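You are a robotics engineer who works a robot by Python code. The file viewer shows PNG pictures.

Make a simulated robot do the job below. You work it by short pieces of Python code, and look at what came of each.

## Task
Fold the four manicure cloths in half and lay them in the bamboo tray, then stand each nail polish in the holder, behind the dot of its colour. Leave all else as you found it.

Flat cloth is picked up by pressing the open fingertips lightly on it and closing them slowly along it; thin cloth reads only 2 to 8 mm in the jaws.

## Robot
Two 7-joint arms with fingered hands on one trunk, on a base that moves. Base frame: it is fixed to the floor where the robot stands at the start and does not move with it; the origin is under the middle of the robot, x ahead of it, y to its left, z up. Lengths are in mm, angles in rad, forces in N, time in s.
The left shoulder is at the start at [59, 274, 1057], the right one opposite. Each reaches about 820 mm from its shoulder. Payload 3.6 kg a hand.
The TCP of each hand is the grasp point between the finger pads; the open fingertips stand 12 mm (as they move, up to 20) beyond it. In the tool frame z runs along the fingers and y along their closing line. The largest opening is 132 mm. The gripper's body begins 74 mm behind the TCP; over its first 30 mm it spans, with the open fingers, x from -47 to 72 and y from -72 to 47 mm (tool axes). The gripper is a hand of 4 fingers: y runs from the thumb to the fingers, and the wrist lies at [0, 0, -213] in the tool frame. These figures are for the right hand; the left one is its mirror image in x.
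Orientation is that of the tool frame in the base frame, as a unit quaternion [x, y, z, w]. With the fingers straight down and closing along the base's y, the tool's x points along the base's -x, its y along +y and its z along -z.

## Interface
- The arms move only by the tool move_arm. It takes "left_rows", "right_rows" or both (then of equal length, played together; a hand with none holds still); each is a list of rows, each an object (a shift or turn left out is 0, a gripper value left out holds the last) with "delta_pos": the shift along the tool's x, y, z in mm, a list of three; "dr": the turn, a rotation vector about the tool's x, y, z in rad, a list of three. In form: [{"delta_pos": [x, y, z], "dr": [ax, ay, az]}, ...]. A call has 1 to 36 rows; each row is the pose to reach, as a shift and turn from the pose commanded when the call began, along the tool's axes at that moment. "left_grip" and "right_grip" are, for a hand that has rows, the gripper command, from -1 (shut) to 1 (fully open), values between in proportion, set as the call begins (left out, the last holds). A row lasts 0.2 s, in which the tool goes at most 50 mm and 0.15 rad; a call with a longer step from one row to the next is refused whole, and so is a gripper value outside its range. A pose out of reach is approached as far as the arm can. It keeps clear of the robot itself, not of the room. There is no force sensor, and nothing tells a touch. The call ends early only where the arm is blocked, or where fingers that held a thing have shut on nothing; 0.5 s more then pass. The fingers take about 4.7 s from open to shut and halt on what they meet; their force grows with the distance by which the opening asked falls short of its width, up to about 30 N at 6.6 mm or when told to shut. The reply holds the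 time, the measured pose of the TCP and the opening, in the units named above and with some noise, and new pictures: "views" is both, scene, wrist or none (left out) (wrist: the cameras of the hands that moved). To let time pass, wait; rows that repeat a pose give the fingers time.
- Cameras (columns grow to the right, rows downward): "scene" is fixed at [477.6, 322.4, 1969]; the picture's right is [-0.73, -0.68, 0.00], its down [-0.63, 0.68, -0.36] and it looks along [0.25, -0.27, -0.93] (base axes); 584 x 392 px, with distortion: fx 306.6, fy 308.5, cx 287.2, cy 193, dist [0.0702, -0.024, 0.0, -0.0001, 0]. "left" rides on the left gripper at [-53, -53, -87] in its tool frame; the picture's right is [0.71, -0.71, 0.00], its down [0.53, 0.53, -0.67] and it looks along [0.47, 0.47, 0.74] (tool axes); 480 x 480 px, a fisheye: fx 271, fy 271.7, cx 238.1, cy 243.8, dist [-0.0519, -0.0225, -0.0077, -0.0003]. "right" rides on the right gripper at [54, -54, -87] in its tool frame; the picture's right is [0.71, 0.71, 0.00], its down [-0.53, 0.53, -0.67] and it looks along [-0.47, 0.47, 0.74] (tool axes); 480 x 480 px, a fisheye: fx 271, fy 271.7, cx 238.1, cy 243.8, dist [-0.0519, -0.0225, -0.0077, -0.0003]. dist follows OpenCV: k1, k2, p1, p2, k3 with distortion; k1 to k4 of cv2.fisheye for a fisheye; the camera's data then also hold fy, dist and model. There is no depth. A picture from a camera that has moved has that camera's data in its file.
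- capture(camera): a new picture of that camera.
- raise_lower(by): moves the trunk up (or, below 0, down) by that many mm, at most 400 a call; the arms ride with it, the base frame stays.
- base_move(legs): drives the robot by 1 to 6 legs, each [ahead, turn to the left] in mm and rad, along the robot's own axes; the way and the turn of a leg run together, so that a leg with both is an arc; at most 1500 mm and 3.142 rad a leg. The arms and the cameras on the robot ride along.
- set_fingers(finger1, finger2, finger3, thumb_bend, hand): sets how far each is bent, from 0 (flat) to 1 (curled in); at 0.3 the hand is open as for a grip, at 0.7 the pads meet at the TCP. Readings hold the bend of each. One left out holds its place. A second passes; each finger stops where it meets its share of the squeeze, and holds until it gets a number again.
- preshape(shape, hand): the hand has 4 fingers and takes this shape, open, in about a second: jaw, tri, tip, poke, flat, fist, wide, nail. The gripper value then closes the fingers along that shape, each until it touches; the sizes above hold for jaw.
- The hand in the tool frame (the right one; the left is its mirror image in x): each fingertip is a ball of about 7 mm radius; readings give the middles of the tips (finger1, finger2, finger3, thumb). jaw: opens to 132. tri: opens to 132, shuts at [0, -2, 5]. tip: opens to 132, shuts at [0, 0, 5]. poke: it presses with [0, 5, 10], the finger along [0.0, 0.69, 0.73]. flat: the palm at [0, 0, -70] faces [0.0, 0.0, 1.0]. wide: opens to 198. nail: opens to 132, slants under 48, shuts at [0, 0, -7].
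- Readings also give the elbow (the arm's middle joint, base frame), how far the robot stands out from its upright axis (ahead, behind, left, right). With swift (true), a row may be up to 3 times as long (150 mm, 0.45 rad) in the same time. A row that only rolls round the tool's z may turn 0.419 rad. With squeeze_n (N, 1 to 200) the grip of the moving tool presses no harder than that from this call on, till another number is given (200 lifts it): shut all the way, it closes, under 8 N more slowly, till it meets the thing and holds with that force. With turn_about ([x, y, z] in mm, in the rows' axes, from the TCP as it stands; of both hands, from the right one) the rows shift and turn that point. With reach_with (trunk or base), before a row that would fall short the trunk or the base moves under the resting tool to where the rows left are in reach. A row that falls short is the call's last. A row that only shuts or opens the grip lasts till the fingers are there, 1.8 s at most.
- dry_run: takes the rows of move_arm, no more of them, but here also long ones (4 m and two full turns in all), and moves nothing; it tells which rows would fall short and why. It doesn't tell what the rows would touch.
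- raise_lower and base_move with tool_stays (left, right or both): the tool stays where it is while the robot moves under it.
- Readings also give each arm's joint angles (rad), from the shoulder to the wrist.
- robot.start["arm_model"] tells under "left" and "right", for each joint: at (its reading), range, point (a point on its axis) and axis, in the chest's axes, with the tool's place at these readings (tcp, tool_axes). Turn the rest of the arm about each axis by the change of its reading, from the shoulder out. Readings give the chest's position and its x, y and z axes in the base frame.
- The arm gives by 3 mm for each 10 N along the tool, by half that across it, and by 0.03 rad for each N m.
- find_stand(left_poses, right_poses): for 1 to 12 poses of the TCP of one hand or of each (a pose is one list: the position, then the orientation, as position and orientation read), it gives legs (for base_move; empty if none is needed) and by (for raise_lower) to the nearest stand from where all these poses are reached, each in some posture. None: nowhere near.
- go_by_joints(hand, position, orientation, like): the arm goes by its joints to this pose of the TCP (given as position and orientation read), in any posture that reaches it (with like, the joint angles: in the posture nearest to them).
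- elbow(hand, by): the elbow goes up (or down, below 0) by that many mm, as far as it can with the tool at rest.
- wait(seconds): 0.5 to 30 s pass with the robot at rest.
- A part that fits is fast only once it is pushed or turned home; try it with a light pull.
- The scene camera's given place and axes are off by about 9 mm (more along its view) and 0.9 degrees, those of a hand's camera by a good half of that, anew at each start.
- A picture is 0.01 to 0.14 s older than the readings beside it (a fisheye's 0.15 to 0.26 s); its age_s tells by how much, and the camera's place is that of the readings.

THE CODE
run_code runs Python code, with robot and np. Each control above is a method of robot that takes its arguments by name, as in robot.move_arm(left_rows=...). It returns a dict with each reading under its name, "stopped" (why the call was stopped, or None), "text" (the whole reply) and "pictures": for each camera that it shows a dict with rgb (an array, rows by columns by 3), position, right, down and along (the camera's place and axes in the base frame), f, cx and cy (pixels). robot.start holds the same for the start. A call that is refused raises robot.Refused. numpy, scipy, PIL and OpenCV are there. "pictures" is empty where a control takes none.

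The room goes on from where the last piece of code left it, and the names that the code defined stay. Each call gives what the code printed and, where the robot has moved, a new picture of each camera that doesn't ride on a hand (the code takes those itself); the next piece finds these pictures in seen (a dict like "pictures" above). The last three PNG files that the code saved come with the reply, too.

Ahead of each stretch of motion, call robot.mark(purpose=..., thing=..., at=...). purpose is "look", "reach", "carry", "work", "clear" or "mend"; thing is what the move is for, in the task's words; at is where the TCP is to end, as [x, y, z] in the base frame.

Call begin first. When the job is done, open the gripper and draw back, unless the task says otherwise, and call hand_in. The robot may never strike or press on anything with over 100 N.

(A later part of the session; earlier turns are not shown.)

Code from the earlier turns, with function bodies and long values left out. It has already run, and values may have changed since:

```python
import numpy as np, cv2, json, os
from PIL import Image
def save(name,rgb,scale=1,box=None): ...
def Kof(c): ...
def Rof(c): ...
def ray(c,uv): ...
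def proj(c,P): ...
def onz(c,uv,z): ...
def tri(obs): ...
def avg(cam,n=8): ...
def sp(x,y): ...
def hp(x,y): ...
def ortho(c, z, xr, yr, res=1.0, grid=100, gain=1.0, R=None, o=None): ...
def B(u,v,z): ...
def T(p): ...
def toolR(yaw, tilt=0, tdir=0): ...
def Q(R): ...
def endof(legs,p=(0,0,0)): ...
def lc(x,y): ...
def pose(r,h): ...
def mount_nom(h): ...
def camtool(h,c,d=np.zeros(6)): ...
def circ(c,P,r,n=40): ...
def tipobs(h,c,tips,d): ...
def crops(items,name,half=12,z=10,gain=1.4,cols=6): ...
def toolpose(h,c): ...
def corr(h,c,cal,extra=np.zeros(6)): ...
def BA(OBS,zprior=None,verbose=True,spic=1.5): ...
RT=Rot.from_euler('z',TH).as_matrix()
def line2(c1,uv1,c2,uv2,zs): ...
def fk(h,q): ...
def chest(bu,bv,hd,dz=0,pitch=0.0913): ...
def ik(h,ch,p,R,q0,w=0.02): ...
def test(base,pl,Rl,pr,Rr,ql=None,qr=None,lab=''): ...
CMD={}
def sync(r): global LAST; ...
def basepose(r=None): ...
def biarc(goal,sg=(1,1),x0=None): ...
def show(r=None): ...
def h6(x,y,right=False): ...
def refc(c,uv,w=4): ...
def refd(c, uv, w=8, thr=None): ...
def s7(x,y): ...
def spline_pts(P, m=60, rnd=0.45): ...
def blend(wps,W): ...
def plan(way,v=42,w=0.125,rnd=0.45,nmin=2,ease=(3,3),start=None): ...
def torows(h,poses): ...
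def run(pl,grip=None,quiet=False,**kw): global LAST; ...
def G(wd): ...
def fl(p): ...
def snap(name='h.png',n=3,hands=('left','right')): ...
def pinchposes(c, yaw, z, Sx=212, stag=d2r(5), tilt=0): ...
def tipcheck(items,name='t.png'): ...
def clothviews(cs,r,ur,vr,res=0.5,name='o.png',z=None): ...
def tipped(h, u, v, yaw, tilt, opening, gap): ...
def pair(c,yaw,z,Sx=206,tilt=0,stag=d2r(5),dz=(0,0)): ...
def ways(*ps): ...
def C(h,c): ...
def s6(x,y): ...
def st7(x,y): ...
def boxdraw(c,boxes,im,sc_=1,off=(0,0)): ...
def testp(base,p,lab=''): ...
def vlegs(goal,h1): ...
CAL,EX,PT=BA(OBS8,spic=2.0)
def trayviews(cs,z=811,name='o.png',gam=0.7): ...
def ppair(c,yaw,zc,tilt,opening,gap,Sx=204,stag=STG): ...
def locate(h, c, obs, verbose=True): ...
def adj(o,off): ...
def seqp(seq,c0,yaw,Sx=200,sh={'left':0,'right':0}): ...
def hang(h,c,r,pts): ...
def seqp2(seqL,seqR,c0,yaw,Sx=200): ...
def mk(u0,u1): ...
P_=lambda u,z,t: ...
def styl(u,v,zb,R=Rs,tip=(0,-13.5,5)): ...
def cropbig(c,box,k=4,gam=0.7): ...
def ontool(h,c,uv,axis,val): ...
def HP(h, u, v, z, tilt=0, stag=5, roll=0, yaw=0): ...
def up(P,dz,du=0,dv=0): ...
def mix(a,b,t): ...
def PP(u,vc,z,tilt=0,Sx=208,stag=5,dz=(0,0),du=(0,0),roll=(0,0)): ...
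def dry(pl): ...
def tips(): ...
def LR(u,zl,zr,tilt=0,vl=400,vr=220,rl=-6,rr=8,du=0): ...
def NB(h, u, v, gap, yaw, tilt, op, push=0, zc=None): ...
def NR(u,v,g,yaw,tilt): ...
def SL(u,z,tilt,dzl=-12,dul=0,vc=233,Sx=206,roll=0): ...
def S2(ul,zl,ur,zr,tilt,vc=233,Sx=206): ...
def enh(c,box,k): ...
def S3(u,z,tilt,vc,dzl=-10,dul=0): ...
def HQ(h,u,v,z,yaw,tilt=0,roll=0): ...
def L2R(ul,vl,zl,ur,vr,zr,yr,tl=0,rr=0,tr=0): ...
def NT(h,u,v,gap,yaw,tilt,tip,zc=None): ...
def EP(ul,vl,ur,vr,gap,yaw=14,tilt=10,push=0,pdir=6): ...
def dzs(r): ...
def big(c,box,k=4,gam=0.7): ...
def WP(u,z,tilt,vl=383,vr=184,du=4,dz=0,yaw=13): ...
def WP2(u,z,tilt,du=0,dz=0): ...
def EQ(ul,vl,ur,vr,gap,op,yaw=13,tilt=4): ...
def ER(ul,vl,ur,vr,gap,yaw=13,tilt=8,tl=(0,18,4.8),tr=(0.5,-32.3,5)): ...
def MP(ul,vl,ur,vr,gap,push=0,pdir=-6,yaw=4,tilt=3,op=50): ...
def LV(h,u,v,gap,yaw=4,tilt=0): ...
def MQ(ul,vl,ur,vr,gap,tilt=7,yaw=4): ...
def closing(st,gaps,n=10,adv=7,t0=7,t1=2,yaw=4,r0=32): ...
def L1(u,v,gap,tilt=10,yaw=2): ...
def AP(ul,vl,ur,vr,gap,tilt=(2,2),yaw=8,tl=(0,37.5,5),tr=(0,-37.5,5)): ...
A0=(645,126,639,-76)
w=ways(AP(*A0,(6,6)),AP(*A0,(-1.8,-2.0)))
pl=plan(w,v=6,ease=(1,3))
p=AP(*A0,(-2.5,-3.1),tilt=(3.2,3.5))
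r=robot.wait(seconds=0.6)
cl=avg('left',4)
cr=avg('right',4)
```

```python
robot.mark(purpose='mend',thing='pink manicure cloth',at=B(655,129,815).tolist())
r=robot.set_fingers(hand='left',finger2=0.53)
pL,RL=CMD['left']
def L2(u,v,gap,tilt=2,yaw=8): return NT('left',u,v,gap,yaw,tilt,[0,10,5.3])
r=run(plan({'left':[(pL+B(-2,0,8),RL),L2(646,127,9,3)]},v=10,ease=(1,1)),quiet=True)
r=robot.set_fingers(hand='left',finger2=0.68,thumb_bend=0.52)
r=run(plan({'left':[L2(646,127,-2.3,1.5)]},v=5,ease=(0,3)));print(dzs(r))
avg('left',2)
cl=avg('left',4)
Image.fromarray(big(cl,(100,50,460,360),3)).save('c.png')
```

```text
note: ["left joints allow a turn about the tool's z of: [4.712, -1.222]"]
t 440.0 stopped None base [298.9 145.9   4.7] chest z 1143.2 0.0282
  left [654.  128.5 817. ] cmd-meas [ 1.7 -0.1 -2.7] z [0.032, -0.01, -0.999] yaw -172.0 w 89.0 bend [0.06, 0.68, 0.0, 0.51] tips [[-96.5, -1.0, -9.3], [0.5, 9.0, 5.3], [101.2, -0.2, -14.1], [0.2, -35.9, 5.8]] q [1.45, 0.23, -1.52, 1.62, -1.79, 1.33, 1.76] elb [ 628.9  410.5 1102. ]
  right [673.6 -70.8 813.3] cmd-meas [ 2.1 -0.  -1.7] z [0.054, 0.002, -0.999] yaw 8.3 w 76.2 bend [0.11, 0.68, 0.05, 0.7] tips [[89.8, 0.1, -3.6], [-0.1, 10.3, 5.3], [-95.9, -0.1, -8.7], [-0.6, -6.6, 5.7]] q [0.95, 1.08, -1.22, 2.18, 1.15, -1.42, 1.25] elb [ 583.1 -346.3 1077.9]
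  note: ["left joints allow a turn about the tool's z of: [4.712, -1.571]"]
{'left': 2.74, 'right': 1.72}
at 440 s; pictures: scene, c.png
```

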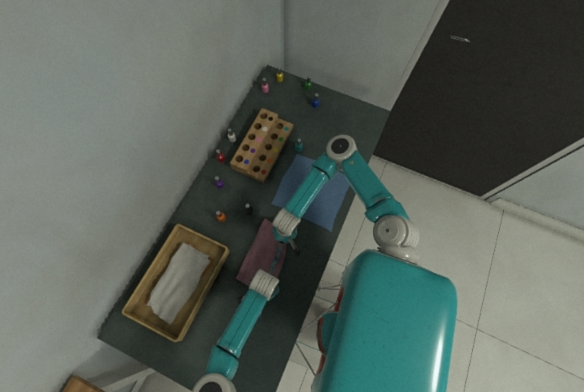

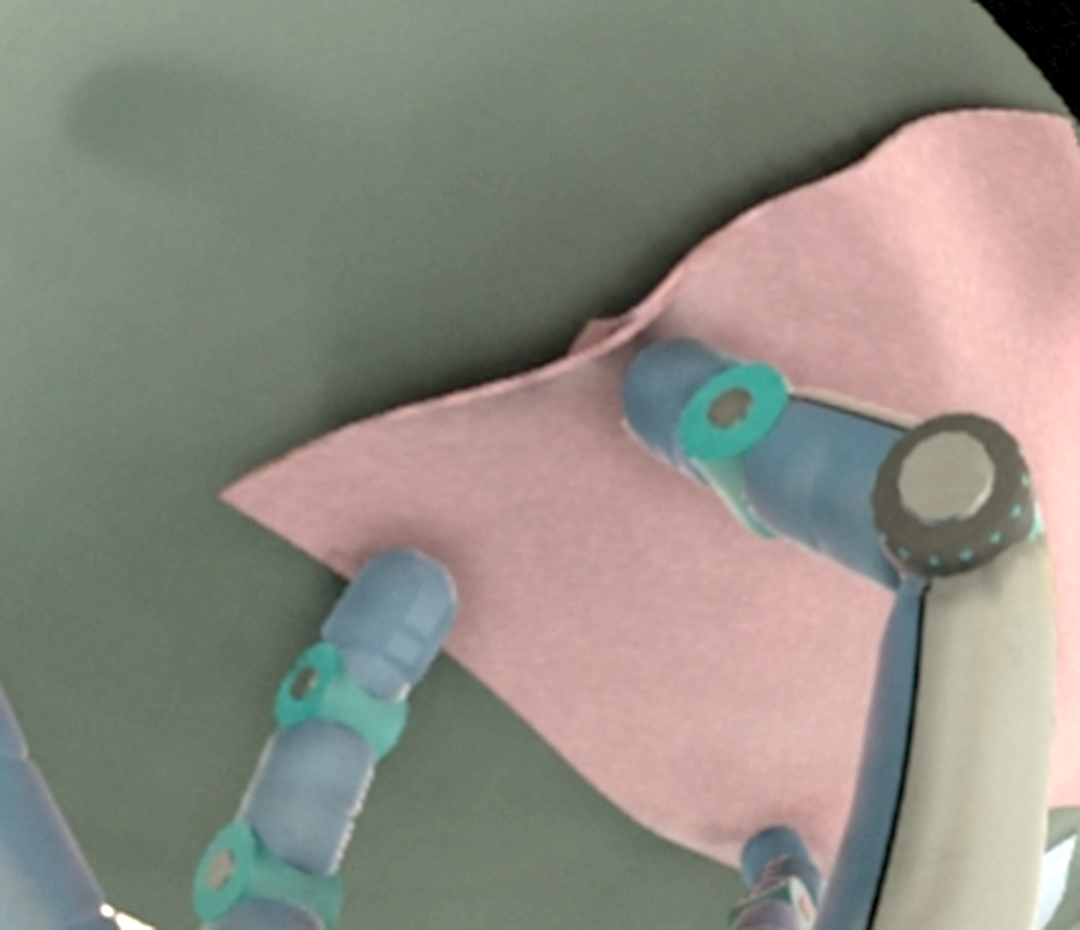

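```python
r=run(plan({'left':[L2(647,125,2,2.5,13),L2(648,124,-1.8,2.2,16)]},v=4,w=0.06,ease=(0,1)),quiet=True);print(dzs(r),r['left_fingertips'],r['right_fingertips'])
r=robot.set_fingers(hand='left',thumb_bend=0.71)
r=robot.wait(seconds=0.6);LAST=r;show(r)
avg('left',2);avg('right',1)
cl=avg('left',4);cr=avg('right',4)
Image.fromarray(np.hstack([big(cl,(120,120,360,360),3),big(cr,(130,100,370,340),3)])).save('c.png')
```

```text
note: ["left joints allow a turn about the tool's z of: [4.887, -1.396]"]
{'left': 1.62, 'right': 2.02} [[-96.5, -1.0, -9.3], [0.5, 9.0, 5.3], [99.9, -0.1, -12.3], [0.2, -35.9, 5.8]] [[94.2, -0.2, -7.9], [-0.1, 10.3, 5.3], [-95.9, -0.1, -8.7], [-0.6, -6.6, 5.7]]
t 442.5 stopped None base [298.9 145.9   4.7] chest z 1143.2 0.0285
  left [656.1 126.7 816.9] cmd-meas [ 1.3 -0.  -2. ] z [0.037, 0.011, -0.999] yaw -164.3 w 82.6 bend [0.06, 0.68, 0.0, 0.7] tips [[-96.5, -1.0, -9.3], [0.5, 9.0, 5.3], [99.9, -0.1, -12.3], [0.4, -8.0, 6.2]] q [1.45, 0.22, -1.52, 1.6, -1.79, 1.36, 1.89] elb [ 629.1  404.3 1101.1]
  right [673.9 -70.7 813.5] cmd-meas [ 1.9 -0.1 -1.9] z [0.052, 0.013, -0.999] yaw 8.2 w 81.0 bend [0.06, 0.68, 0.05, 0.7] tips [[94.2, -0.2, -7.9], [-0.1, 10.3, 5.3], [-95.9, -0.1, -8.7], [-0.6, -6.6, 5.7]] q [0.95, 1.08, -1.22, 2.18, 1.16, -1.41, 1.25] elb [ 581.9 -346.9 1078. ]
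at 443 s; pictures: scene, c.png
```

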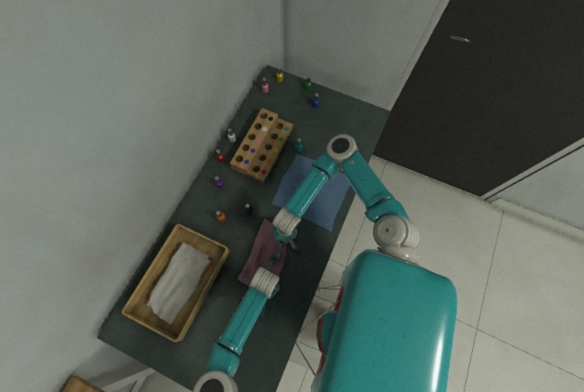

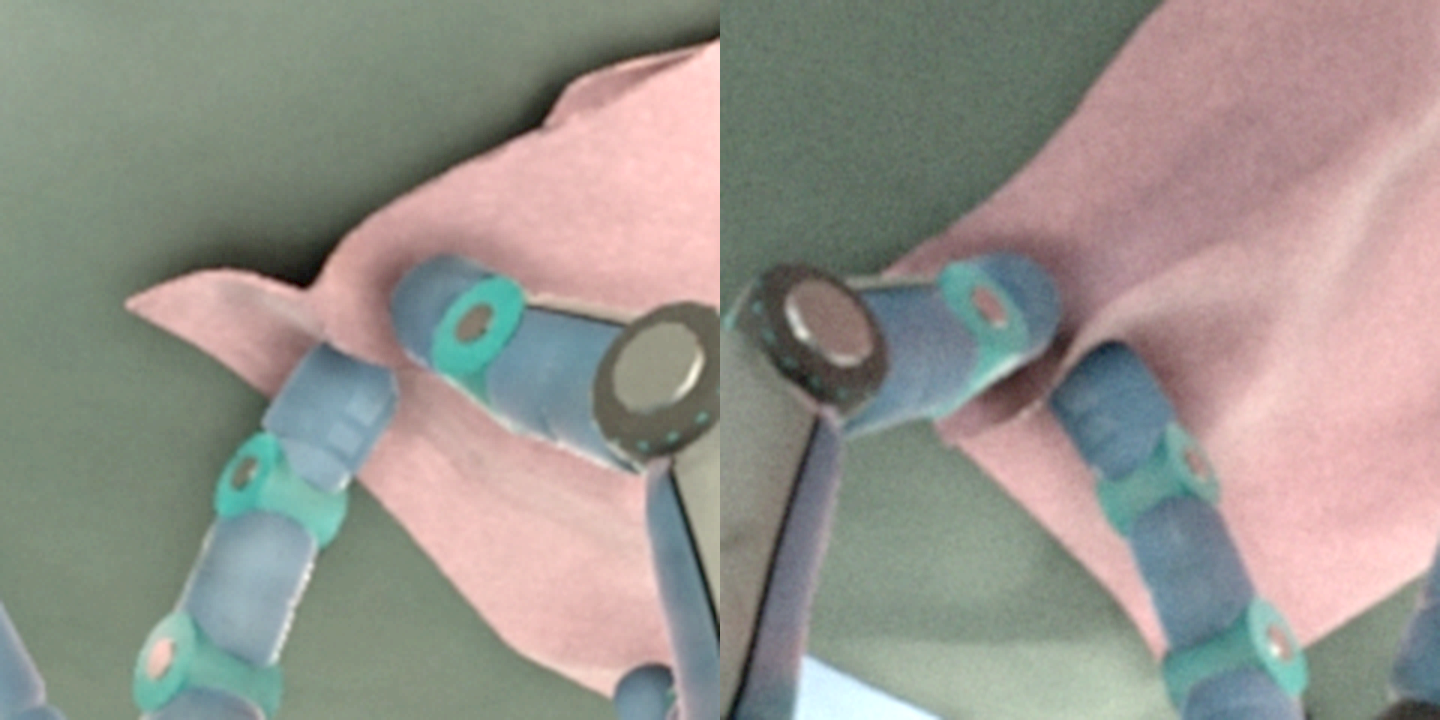

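```python
robot.mark(purpose='mend',thing='pink manicure cloth',at=B(800,135,1040).tolist())
pl={h:[(CMD[h][0]+B(0,0,z),CMD[h][1]) for z in (1,3,7,14)] for h in CMD}
p2=plan(ways({'left':HQ('left',676,127,890,13,4),'right':HQ('right',682,-71,888,9,4)}),v=16,ease=(0,2),start={h:pl[h][-1] for h in pl})
pl={h:pl[h]+p2[h] for h in pl}
r=run(pl,grip=-1,squeeze_n=14)
avg('left',2);avg('right',1)
cs=snap('h.png',3)
```

```text
t 444.8 stopped None base [298.9 145.9   4.7] chest z 1139.8 0.0301
  left [674.2 127.  890.7] cmd-meas [ 1.8 -0.  -0.7] z [0.065, 0.0, -0.998] yaw -167.2 w 0.0 bend [0.28, 0.69, 0.2, 0.7] tips [[-74.8, -0.5, 3.6], [-0.5, 7.1, 6.4], [80.1, -0.4, 1.5], [-0.7, -5.6, 5.9]] q [1.59, 0.29, -1.42, 1.65, -1.67, 1.42, 1.82] elb [ 635.6  411.7 1148.8]
  right [681.  -70.9 889.3] cmd-meas [ 1.  -0.1 -1.3] z [0.067, 0.002, -0.998] yaw 9.1 w 0.0 bend [0.26, 0.69, 0.25, 0.7] tips [[77.2, 0.1, 4.7], [0.5, 7.8, 6.3], [-76.5, 0.0, 2.5], [-0.9, -4.7, 7.1]] q [1.11, 1.16, -1.14, 2.26, 1.36, -1.5, 1.25] elb [ 590.4 -349.4 1122.9]
  note: ["left joints allow a turn about the tool's z of: [4.712, -1.222]", "right joints allow a turn about the tool's z of: [1.745, -4.189]"]
at 446 s; pictures: scene, h.png
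```

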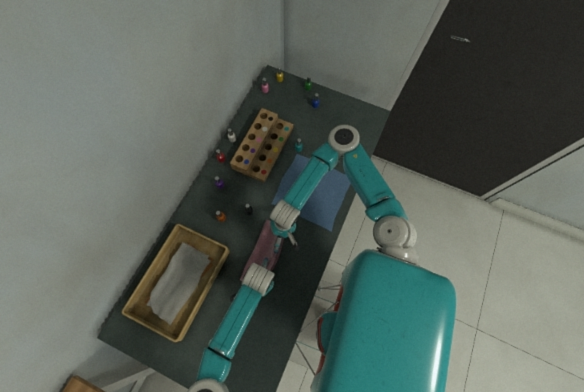

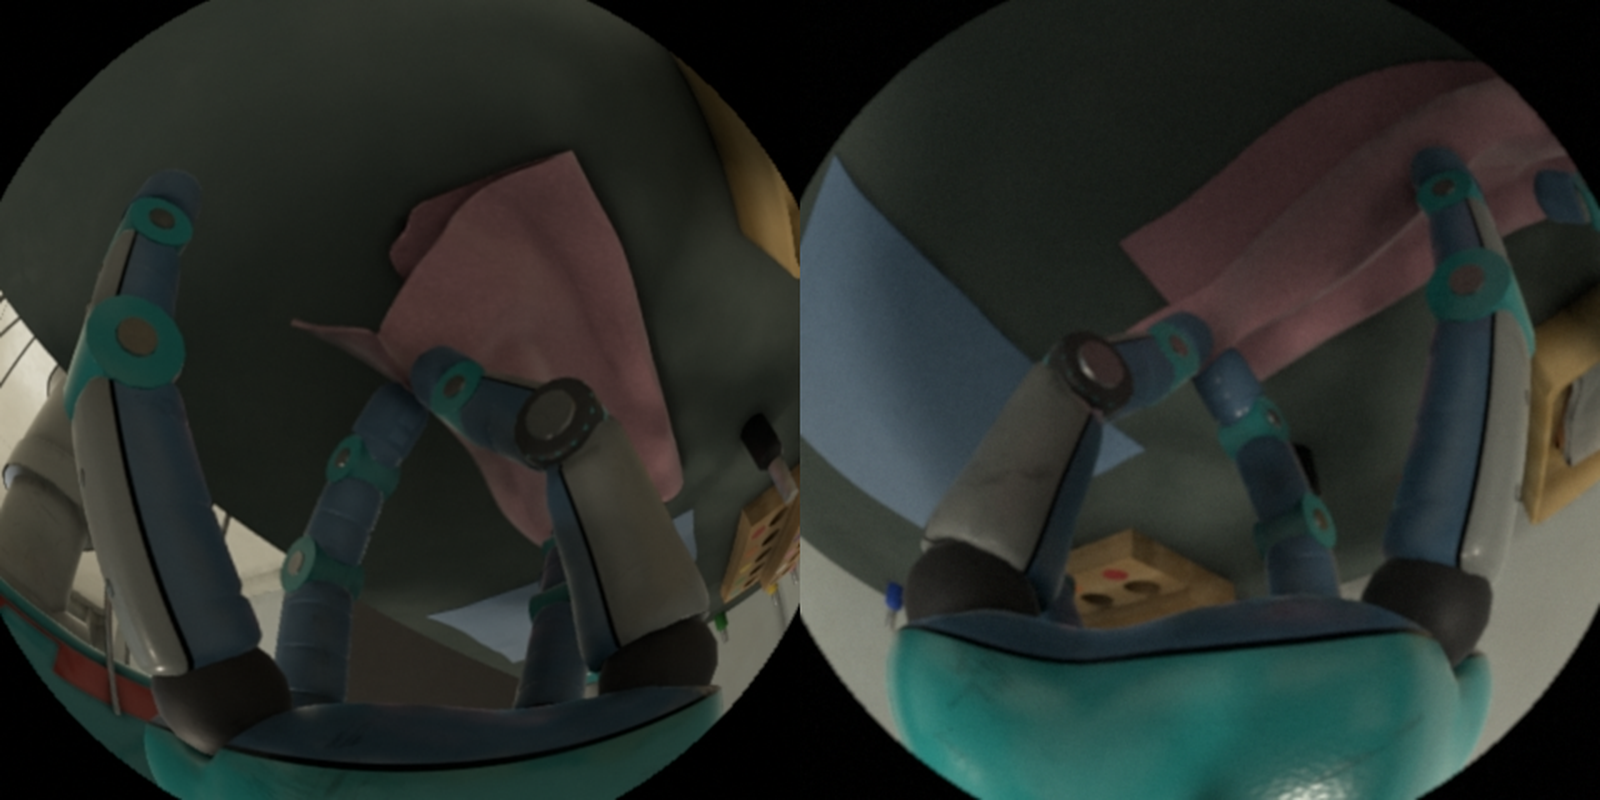

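```python
def KP(u,vc,z,tilt,du=0,dz=0): return {'left':HQ('left',u-du,vc+99.5,z+dz,11,tilt),'right':HQ('right',u+du,vc-99.5,z-dz,10,tilt)}
w=ways(KP(712,30,1000,6,2),KP(735,50,1056,7,1),KP(780,190,1056,8),KP(803,236,1048,8))
pl=plan(w,v=28,ease=(3,6),rnd=0.45)
if dry(pl):
    r=run(pl)
    avg('left',2);avg('right',1)
    cs=snap('h.png',3)
    sc=avg('scene',4)
    Image.fromarray(big(sc,(120,200,320,392),5)).save('s.png')
```

```text
dry 17 ok
t 452.0 stopped None base [298.9 145.9   4.7] chest z 1140.2 0.03
  left [ 802.9  335.5 1048.2] cmd-meas [ 0.1 -0.  -0.2] z [0.134, 0.003, -0.991] yaw -169.0 w 0.0 bend [0.28, 0.7, 0.2, 0.7] tips [[-74.8, -0.5, 3.6], [0.3, 7.2, 5.3], [80.1, -0.4, 1.5], [-0.7, -5.6, 5.9]] q [1.65, 0.82, -1.22, 1.55, -1.5, 1.61, 1.19] elb [ 595.3  560.  1223. ]
  right [ 802.6  136.5 1048.4] cmd-meas [ 0.4  0.  -0.4] z [0.136, -0.003, -0.991] yaw 10.1 w 0.0 bend [0.26, 0.69, 0.28, 0.7] tips [[77.2, 0.1, 4.7], [0.5, 7.8, 6.3], [-75.2, 0.3, 3.4], [-0.9, -4.7, 7.1]] q [1.67, 0.52, -1.12, 1.41, 1.53, -1.73, 1.14] elb [ 678.5 -130.8 1205. ]
  note: ["left joints allow a turn about the tool's z of: [4.189, -1.745]", "right joints allow a turn about the tool's z of: [1.92, -4.014]"]
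at 454 s; pictures: scene, h.png, s.png
```

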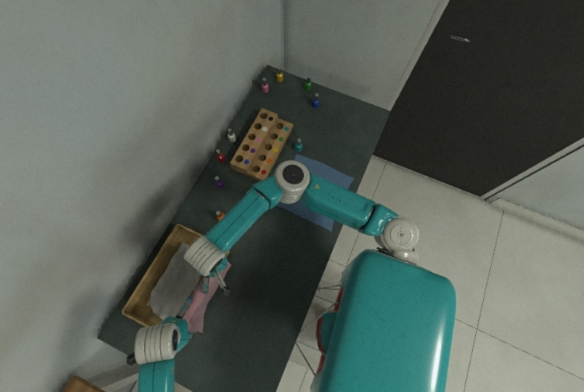

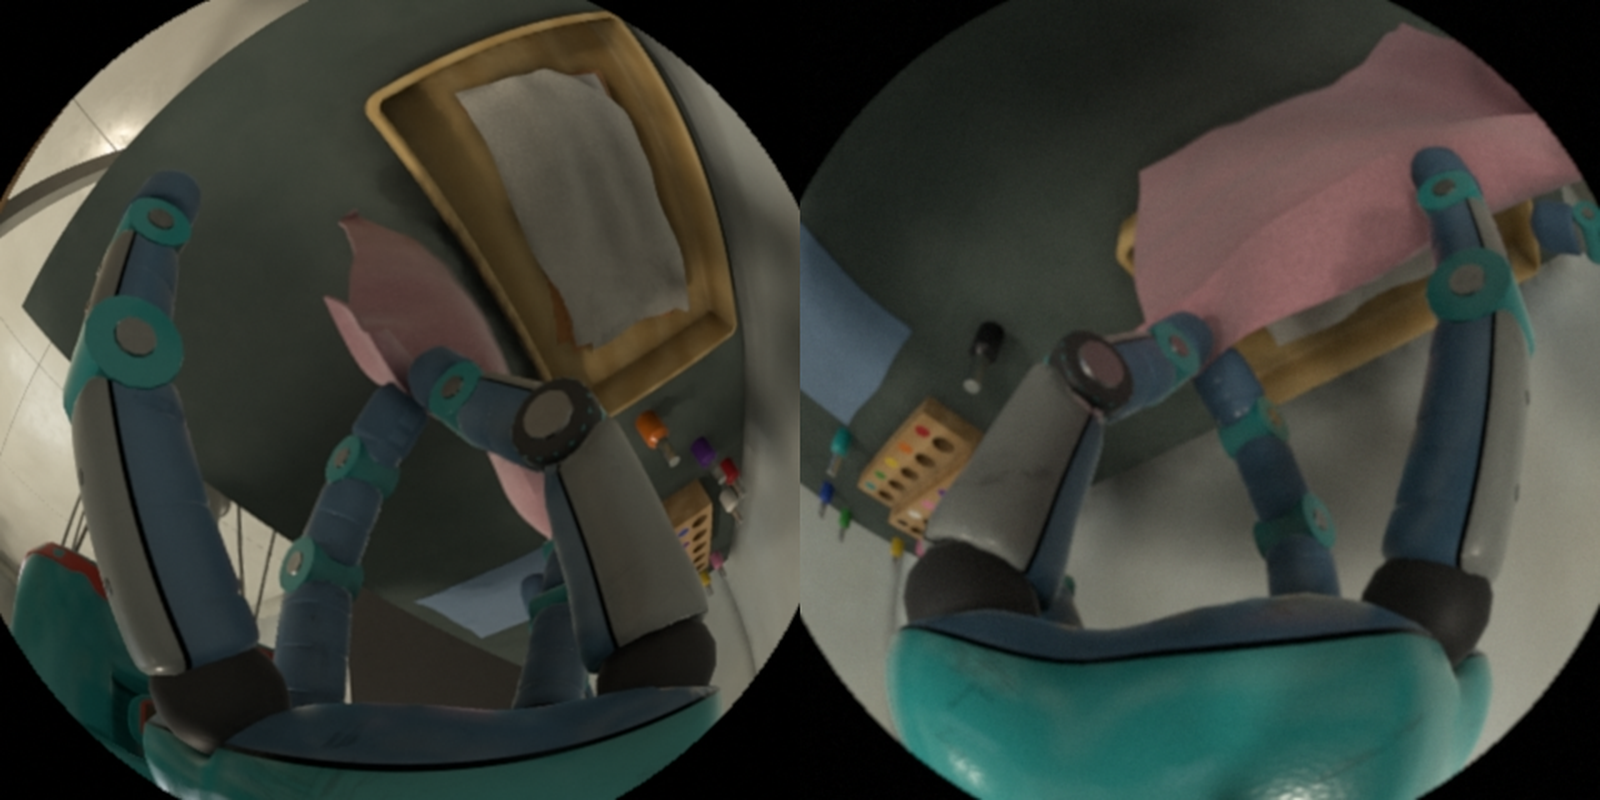

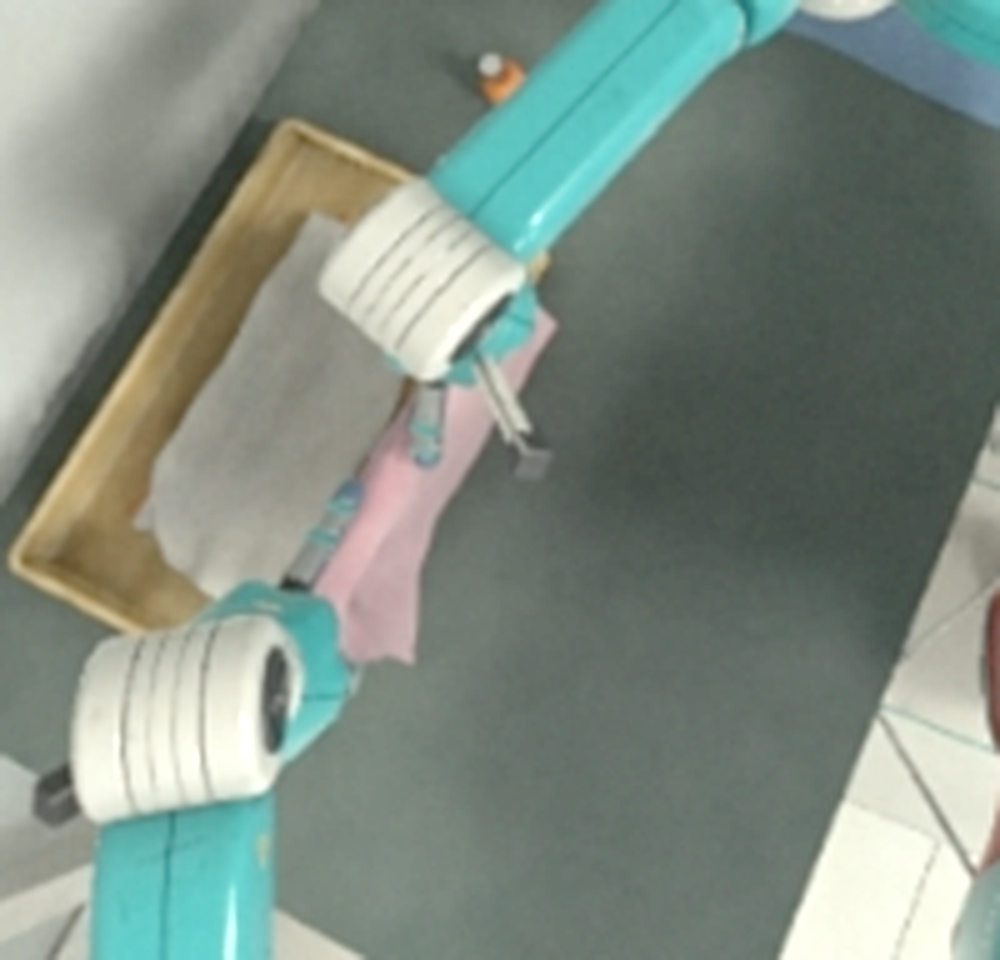

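```python
cl=C('left',cs[0]);cr=C('right',cs[1]);S_=C('scene',sc)
sp=lambda x,y:(120+(x+.5)/5-.5,200+(y+.5)/5-.5)
for nm,obs in (('L',[(cl,h6(340,222)),(cr,h6(1403,25,1)),(S_,sp(414,665))]),('R',[(cr,h6(1141,171,1)),(S_,sp(557,323))])):
    for z in (803,815,830): print(nm,z,[T(onz(c,uv,z))[0].round(0).tolist() for c,uv in obs])
a=avg('left',5);Image.fromarray(big(a,(170,100,330,260),5)).save('c.png')
```

```text
L 803 [[778.0, 338.0, 803.0], [794.0, 358.0, 803.0], [789.0, 351.0, 803.0]]
L 815 [[780.0, 340.0, 815.0], [792.0, 351.0, 815.0], [787.0, 349.0, 815.0]]
L 830 [[782.0, 343.0, 830.0], [789.0, 343.0, 830.0], [784.0, 347.0, 830.0]]
R 803 [[814.0, 103.0, 803.0], [810.0, 110.0, 803.0]]
R 815 [[811.0, 106.0, 815.0], [808.0, 110.0, 815.0]]
R 830 [[807.0, 109.0, 830.0], [804.0, 111.0, 830.0]]
at 457 s; pictures: c.png
```

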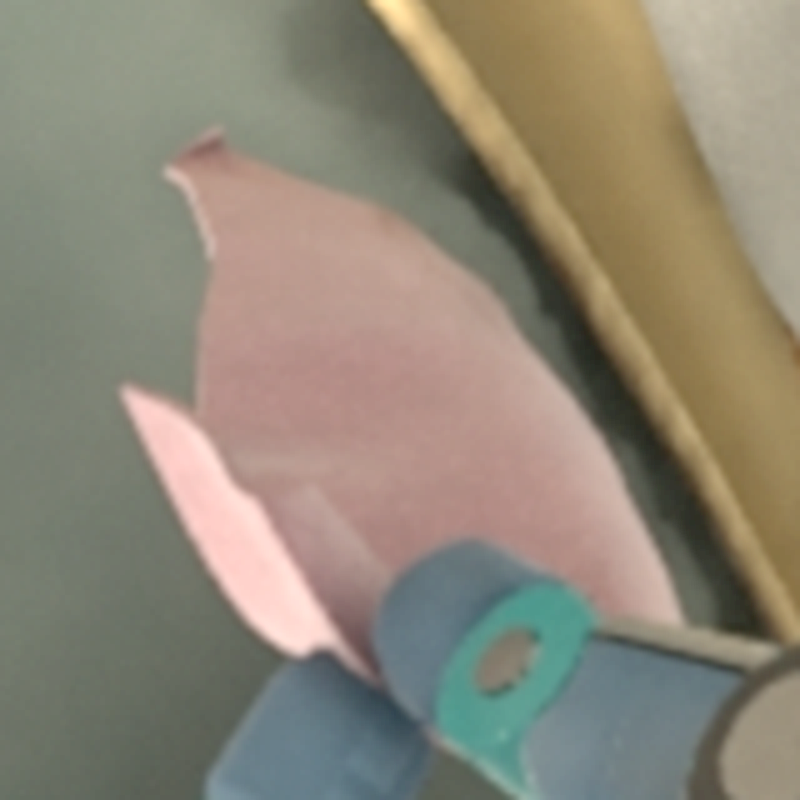

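```python
w=ways(KP(801,236,1014,7),KP(768,236,968,4),KP(700,236,897,0),KP(648,236,858,-4),KP(618,236,843,-6),KP(608,236,834,-6))
pl=plan(w,v=19,ease=(2,4),rnd=0.4)
if dry(pl):
    r=run(pl)
    avg('left',2);avg('right',1)
    cs=snap('h.png',3)
    sc=avg('scene',6)
    ortho(C('scene',sc),CAL['z'],(500,840),(70,400),0.45,50,2.0,RT,np.zeros(3)).save('s.png')
```

```text
dry 18 ok
t 463.2 stopped None base [298.9 145.9   4.7] chest z 1140.2 0.0299
  left [607.7 336.  834.4] cmd-meas [ 0.3 -0.5 -0.4] z [-0.105, 0.0, -0.995] yaw -169.1 w 0.0 bend [0.28, 0.7, 0.19, 0.7] tips [[-74.8, -0.5, 3.6], [0.3, 7.2, 5.3], [82.6, 0.1, 1.3], [-0.7, -5.6, 5.9]] q [1.23, 0.89, -1.41, 2.15, -1.74, 1.41, 1.62] elb [ 566.3  612.  1106.1]
  right [606.4 136.4 835.5] cmd-meas [ 1.6  0.1 -1.5] z [-0.109, 0.002, -0.994] yaw 10.1 w 0.0 bend [0.26, 0.69, 0.28, 0.7] tips [[77.2, 0.1, 4.7], [0.5, 7.8, 6.3], [-75.2, 0.3, 3.4], [-0.9, -4.7, 7.1]] q [1.25, 0.44, -1.34, 1.94, 1.36, -1.53, 1.62] elb [ 665.9 -150.9 1061.1]
  note: ["left joints allow a turn about the tool's z of: [4.538, -1.396]", "right joints allow a turn about the tool's z of: [1.571, -4.538]"]
at 465 s; pictures: scene, h.png, s.png
```

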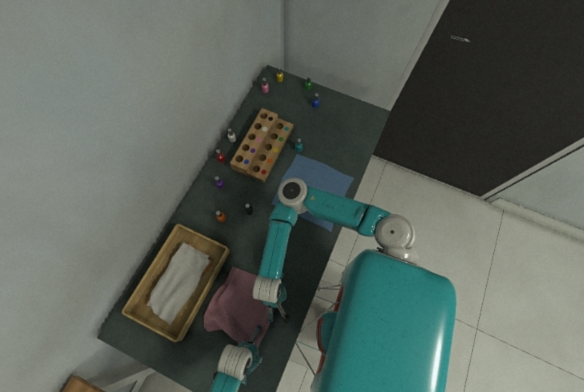

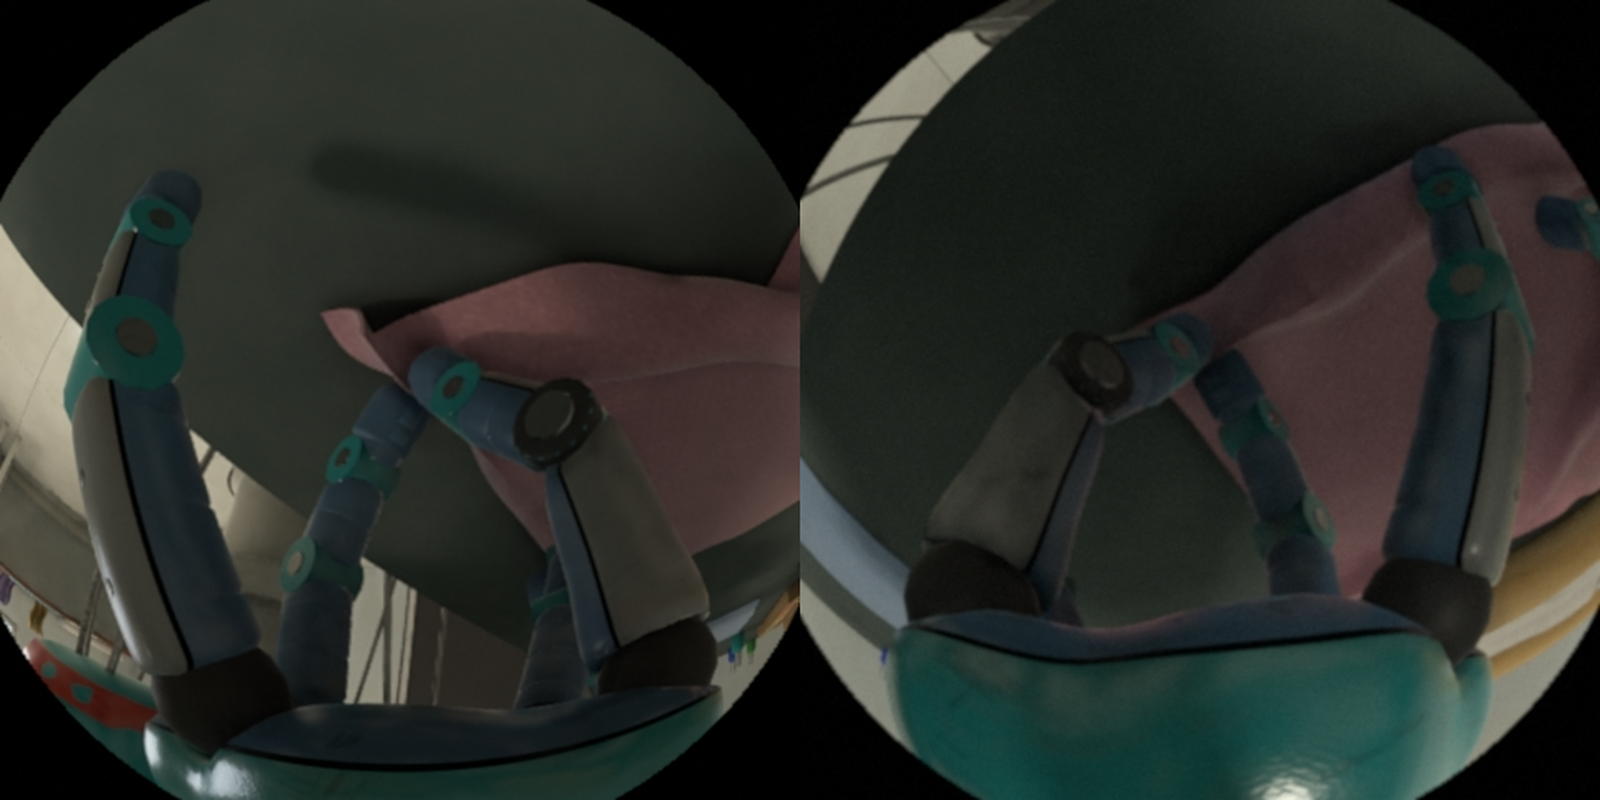

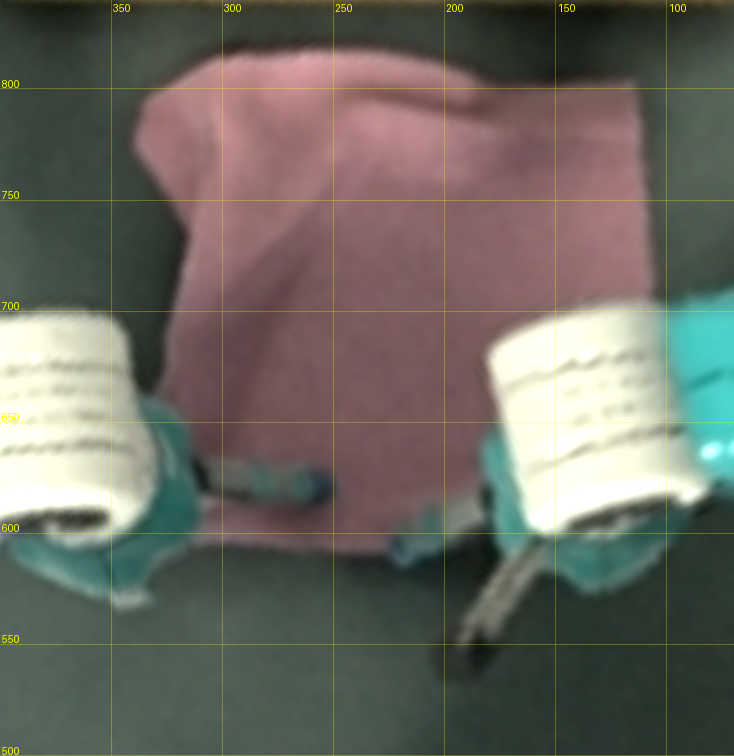

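```python
def KP2(u,z,tilt,yl=-8,yr=8,Sx=205,dz=0,du=0,vc=236,rl=0): return {'left':HQ('left',u-du,vc+Sx/2,z+dz,yl,tilt,rl),'right':HQ('right',u+du,vc-Sx/2,z-dz,yr,tilt)}
w=ways(KP2(640,900,-2,8,10,200),KP2(735,1010,4,0,9,203),KP2(785,1048,6))
pl=plan(w,v=26,ease=(2,7),rnd=0.45)
if dry(pl):
    r=run(pl)
    avg('left',4);avg('right',2)
    cs=snap('h.png',3)
    sc=avg('scene',4)
    Image.fromarray(big(sc,(120,200,320,392),5)).save('s.png')
```

```text
dry 15 ok
t 471.1 stopped None base [298.9 145.9   4.7] chest z 1140.3 0.0298
  left [ 785.   338.4 1049. ] cmd-meas [-0.   0.1 -1. ] z [0.105, 0.003, -0.994] yaw -188.2 w 0.0 bend [0.28, 0.7, 0.19, 0.7] tips [[-74.8, -0.5, 3.6], [0.3, 7.2, 5.3], [82.6, 0.1, 1.3], [-0.7, -5.6, 5.9]] q [1.64, 0.85, -1.2, 1.61, -1.48, 1.64, 0.89] elb [ 591.6  568.4 1222. ]
  right [ 784.5  133.2 1049. ] cmd-meas [ 0.5  0.3 -1. ] z [0.096, 0.001, -0.995] yaw 7.9 w 0.0 bend [0.26, 0.68, 0.28, 0.7] tips [[77.2, 0.1, 4.7], [0.2, 8.3, 6.5], [-75.2, 0.3, 3.4], [-0.9, -4.7, 7.1]] q [1.65, 0.53, -1.09, 1.47, 1.56, -1.76, 1.22] elb [ 678.8 -137.3 1201. ]
  note: ["left joints allow a turn about the tool's z of: [3.84, -2.094]", "right joints allow a turn about the tool's z of: [1.745, -4.189]"]
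at 473 s; pictures: scene, h.png, s.png
```

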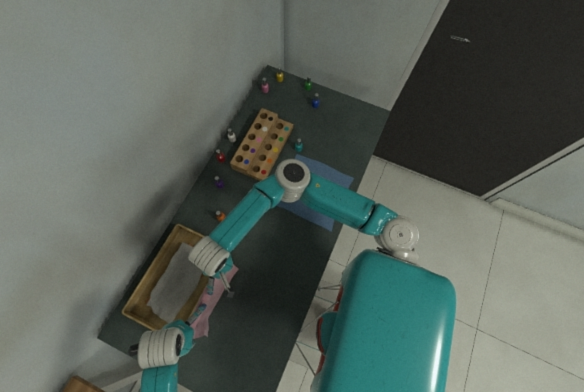

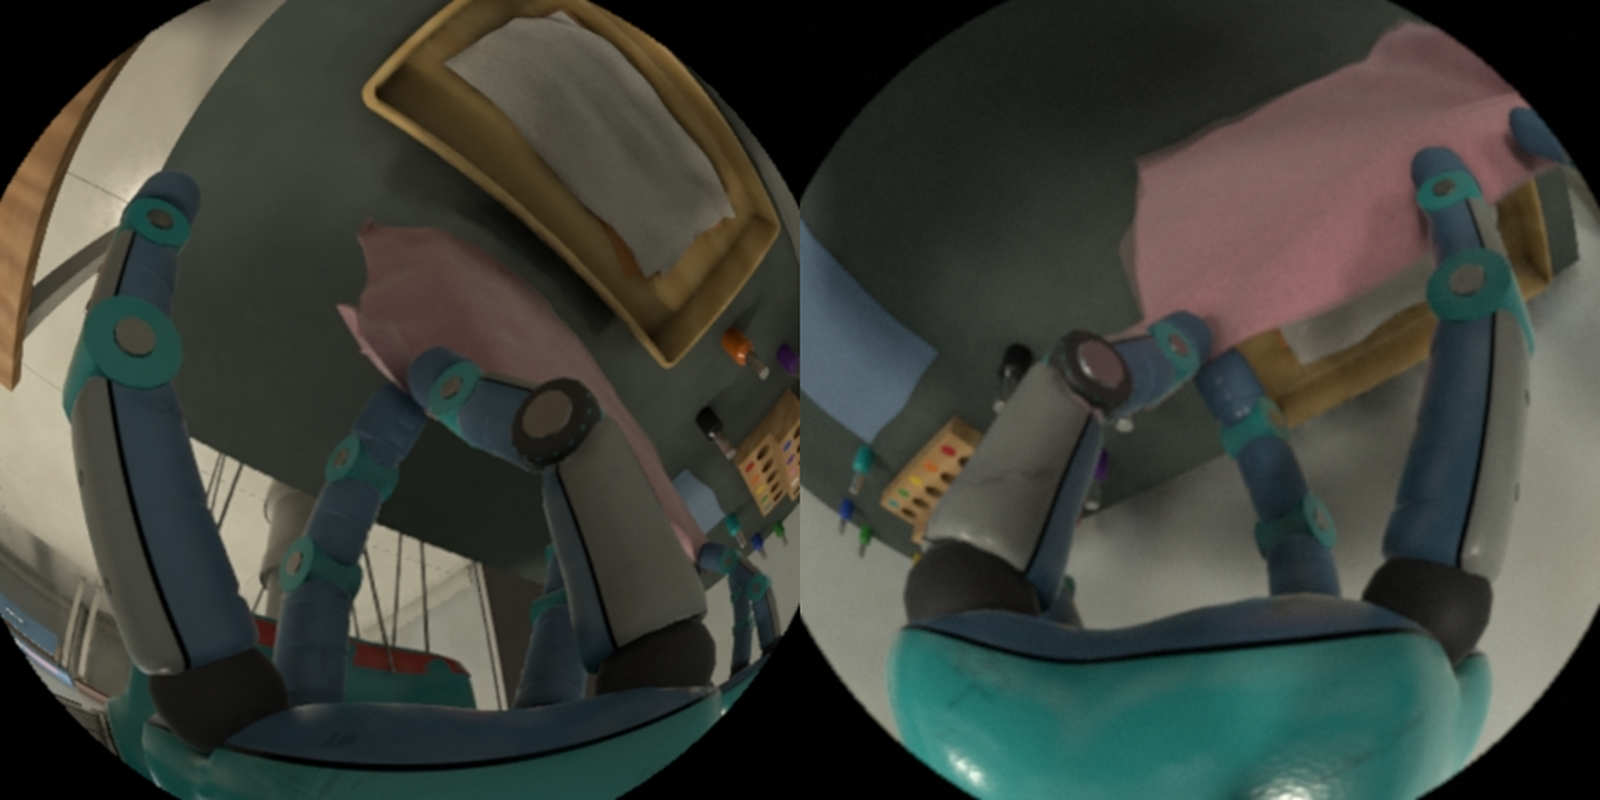

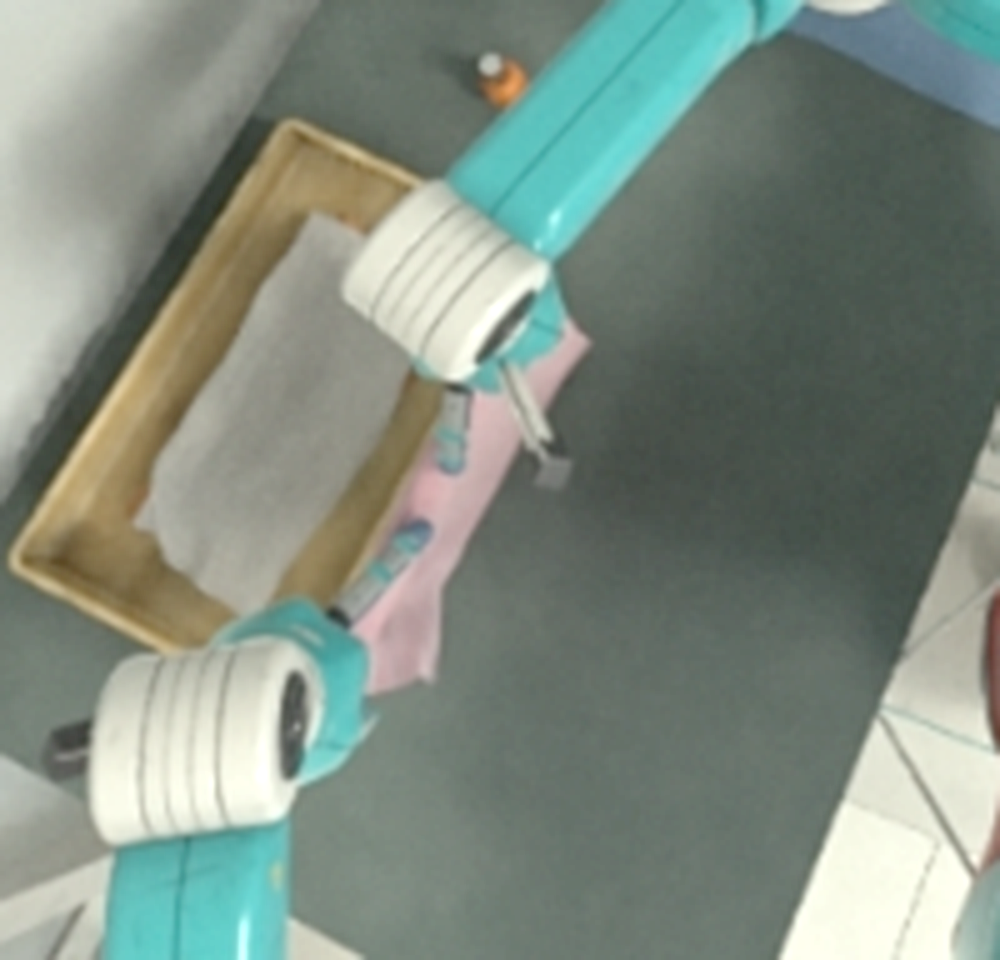

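```python
K=dict(yl=4,yr=8,Sx=204)
w1=ways(KP2(640,1052,0,**K),KP2(586,1040,-3,**K))
pl1=plan(w1,v=26,ease=(4,7),rnd=0.45)
w2=ways(KP2(594,1016,-2,**K),KP2(630,980,2,**K),KP2(695,915,8,**K),KP2(748,866,13,**K),KP2(783,838,16,**K))
pl2=plan(w2,v=19,ease=(2,4),rnd=0.4,start={h:pl1[h][-1] for h in pl1})
dry(pl1);dry({h:pl1[h]+pl2[h] for h in pl1})
```

```text
dry 13 ok
dry 30 ok
at 476 s; pictures: scene
```

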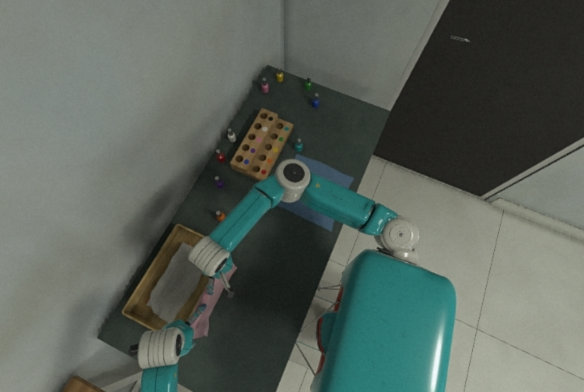

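```python
r=run(pl1,quiet=True)
r=run(pl2)
avg('left',2);avg('right',1)
cs=snap('h.png',3)
sc=avg('scene',6)
ortho(C('scene',sc),CAL['z'],(500,840),(70,400),0.45,50,2.0,RT,np.zeros(3)).save('s.png')
clothviews([('left',cs[0]),('right',cs[1])],LAST,(520,860),(70,400),0.45,'o.png')
```

```text
note: ["left joints allow a turn about the tool's z of: [4.712, -1.571]", "right joints allow a turn about the tool's z of: [1.222, -4.887]"]
t 484.3 stopped None base [298.9 145.9   4.7] chest z 1140.1 0.03
  left [782.4 337.4 838. ] cmd-meas [0.6 0.6 0. ] z [0.275, -0.003, -0.962] yaw -176.2 w 0.0 bend [0.28, 0.7, 0.19, 0.7] tips [[-74.8, -0.5, 3.6], [0.3, 7.2, 5.3], [82.6, 0.1, 1.3], [-0.7, -5.6, 5.9]] q [1.31, 0.8, -1.43, 1.77, -2.0, 1.24, 1.31] elb [ 587.   583.5 1115. ]
  right [781.3 134.3 838.7] cmd-meas [ 1.7 -0.3 -0.7] z [0.269, 0.003, -0.963] yaw 8.4 w 0.0 bend [0.26, 0.7, 0.28, 0.7] tips [[77.2, 0.1, 4.7], [0.0, 6.8, 6.4], [-75.2, 0.3, 3.4], [0.0, -4.7, 6.8]] q [1.4, 0.48, -1.45, 1.62, 1.14, -1.35, 1.43] elb [ 677.2 -144.7 1107.9]
  note: ["left joints allow a turn about the tool's z of: [4.363, -2.443]", "right joints allow a turn about the tool's z of: [2.443, -4.538]"]
at 484 s; pictures: scene, h.png, s.png, o.png
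```

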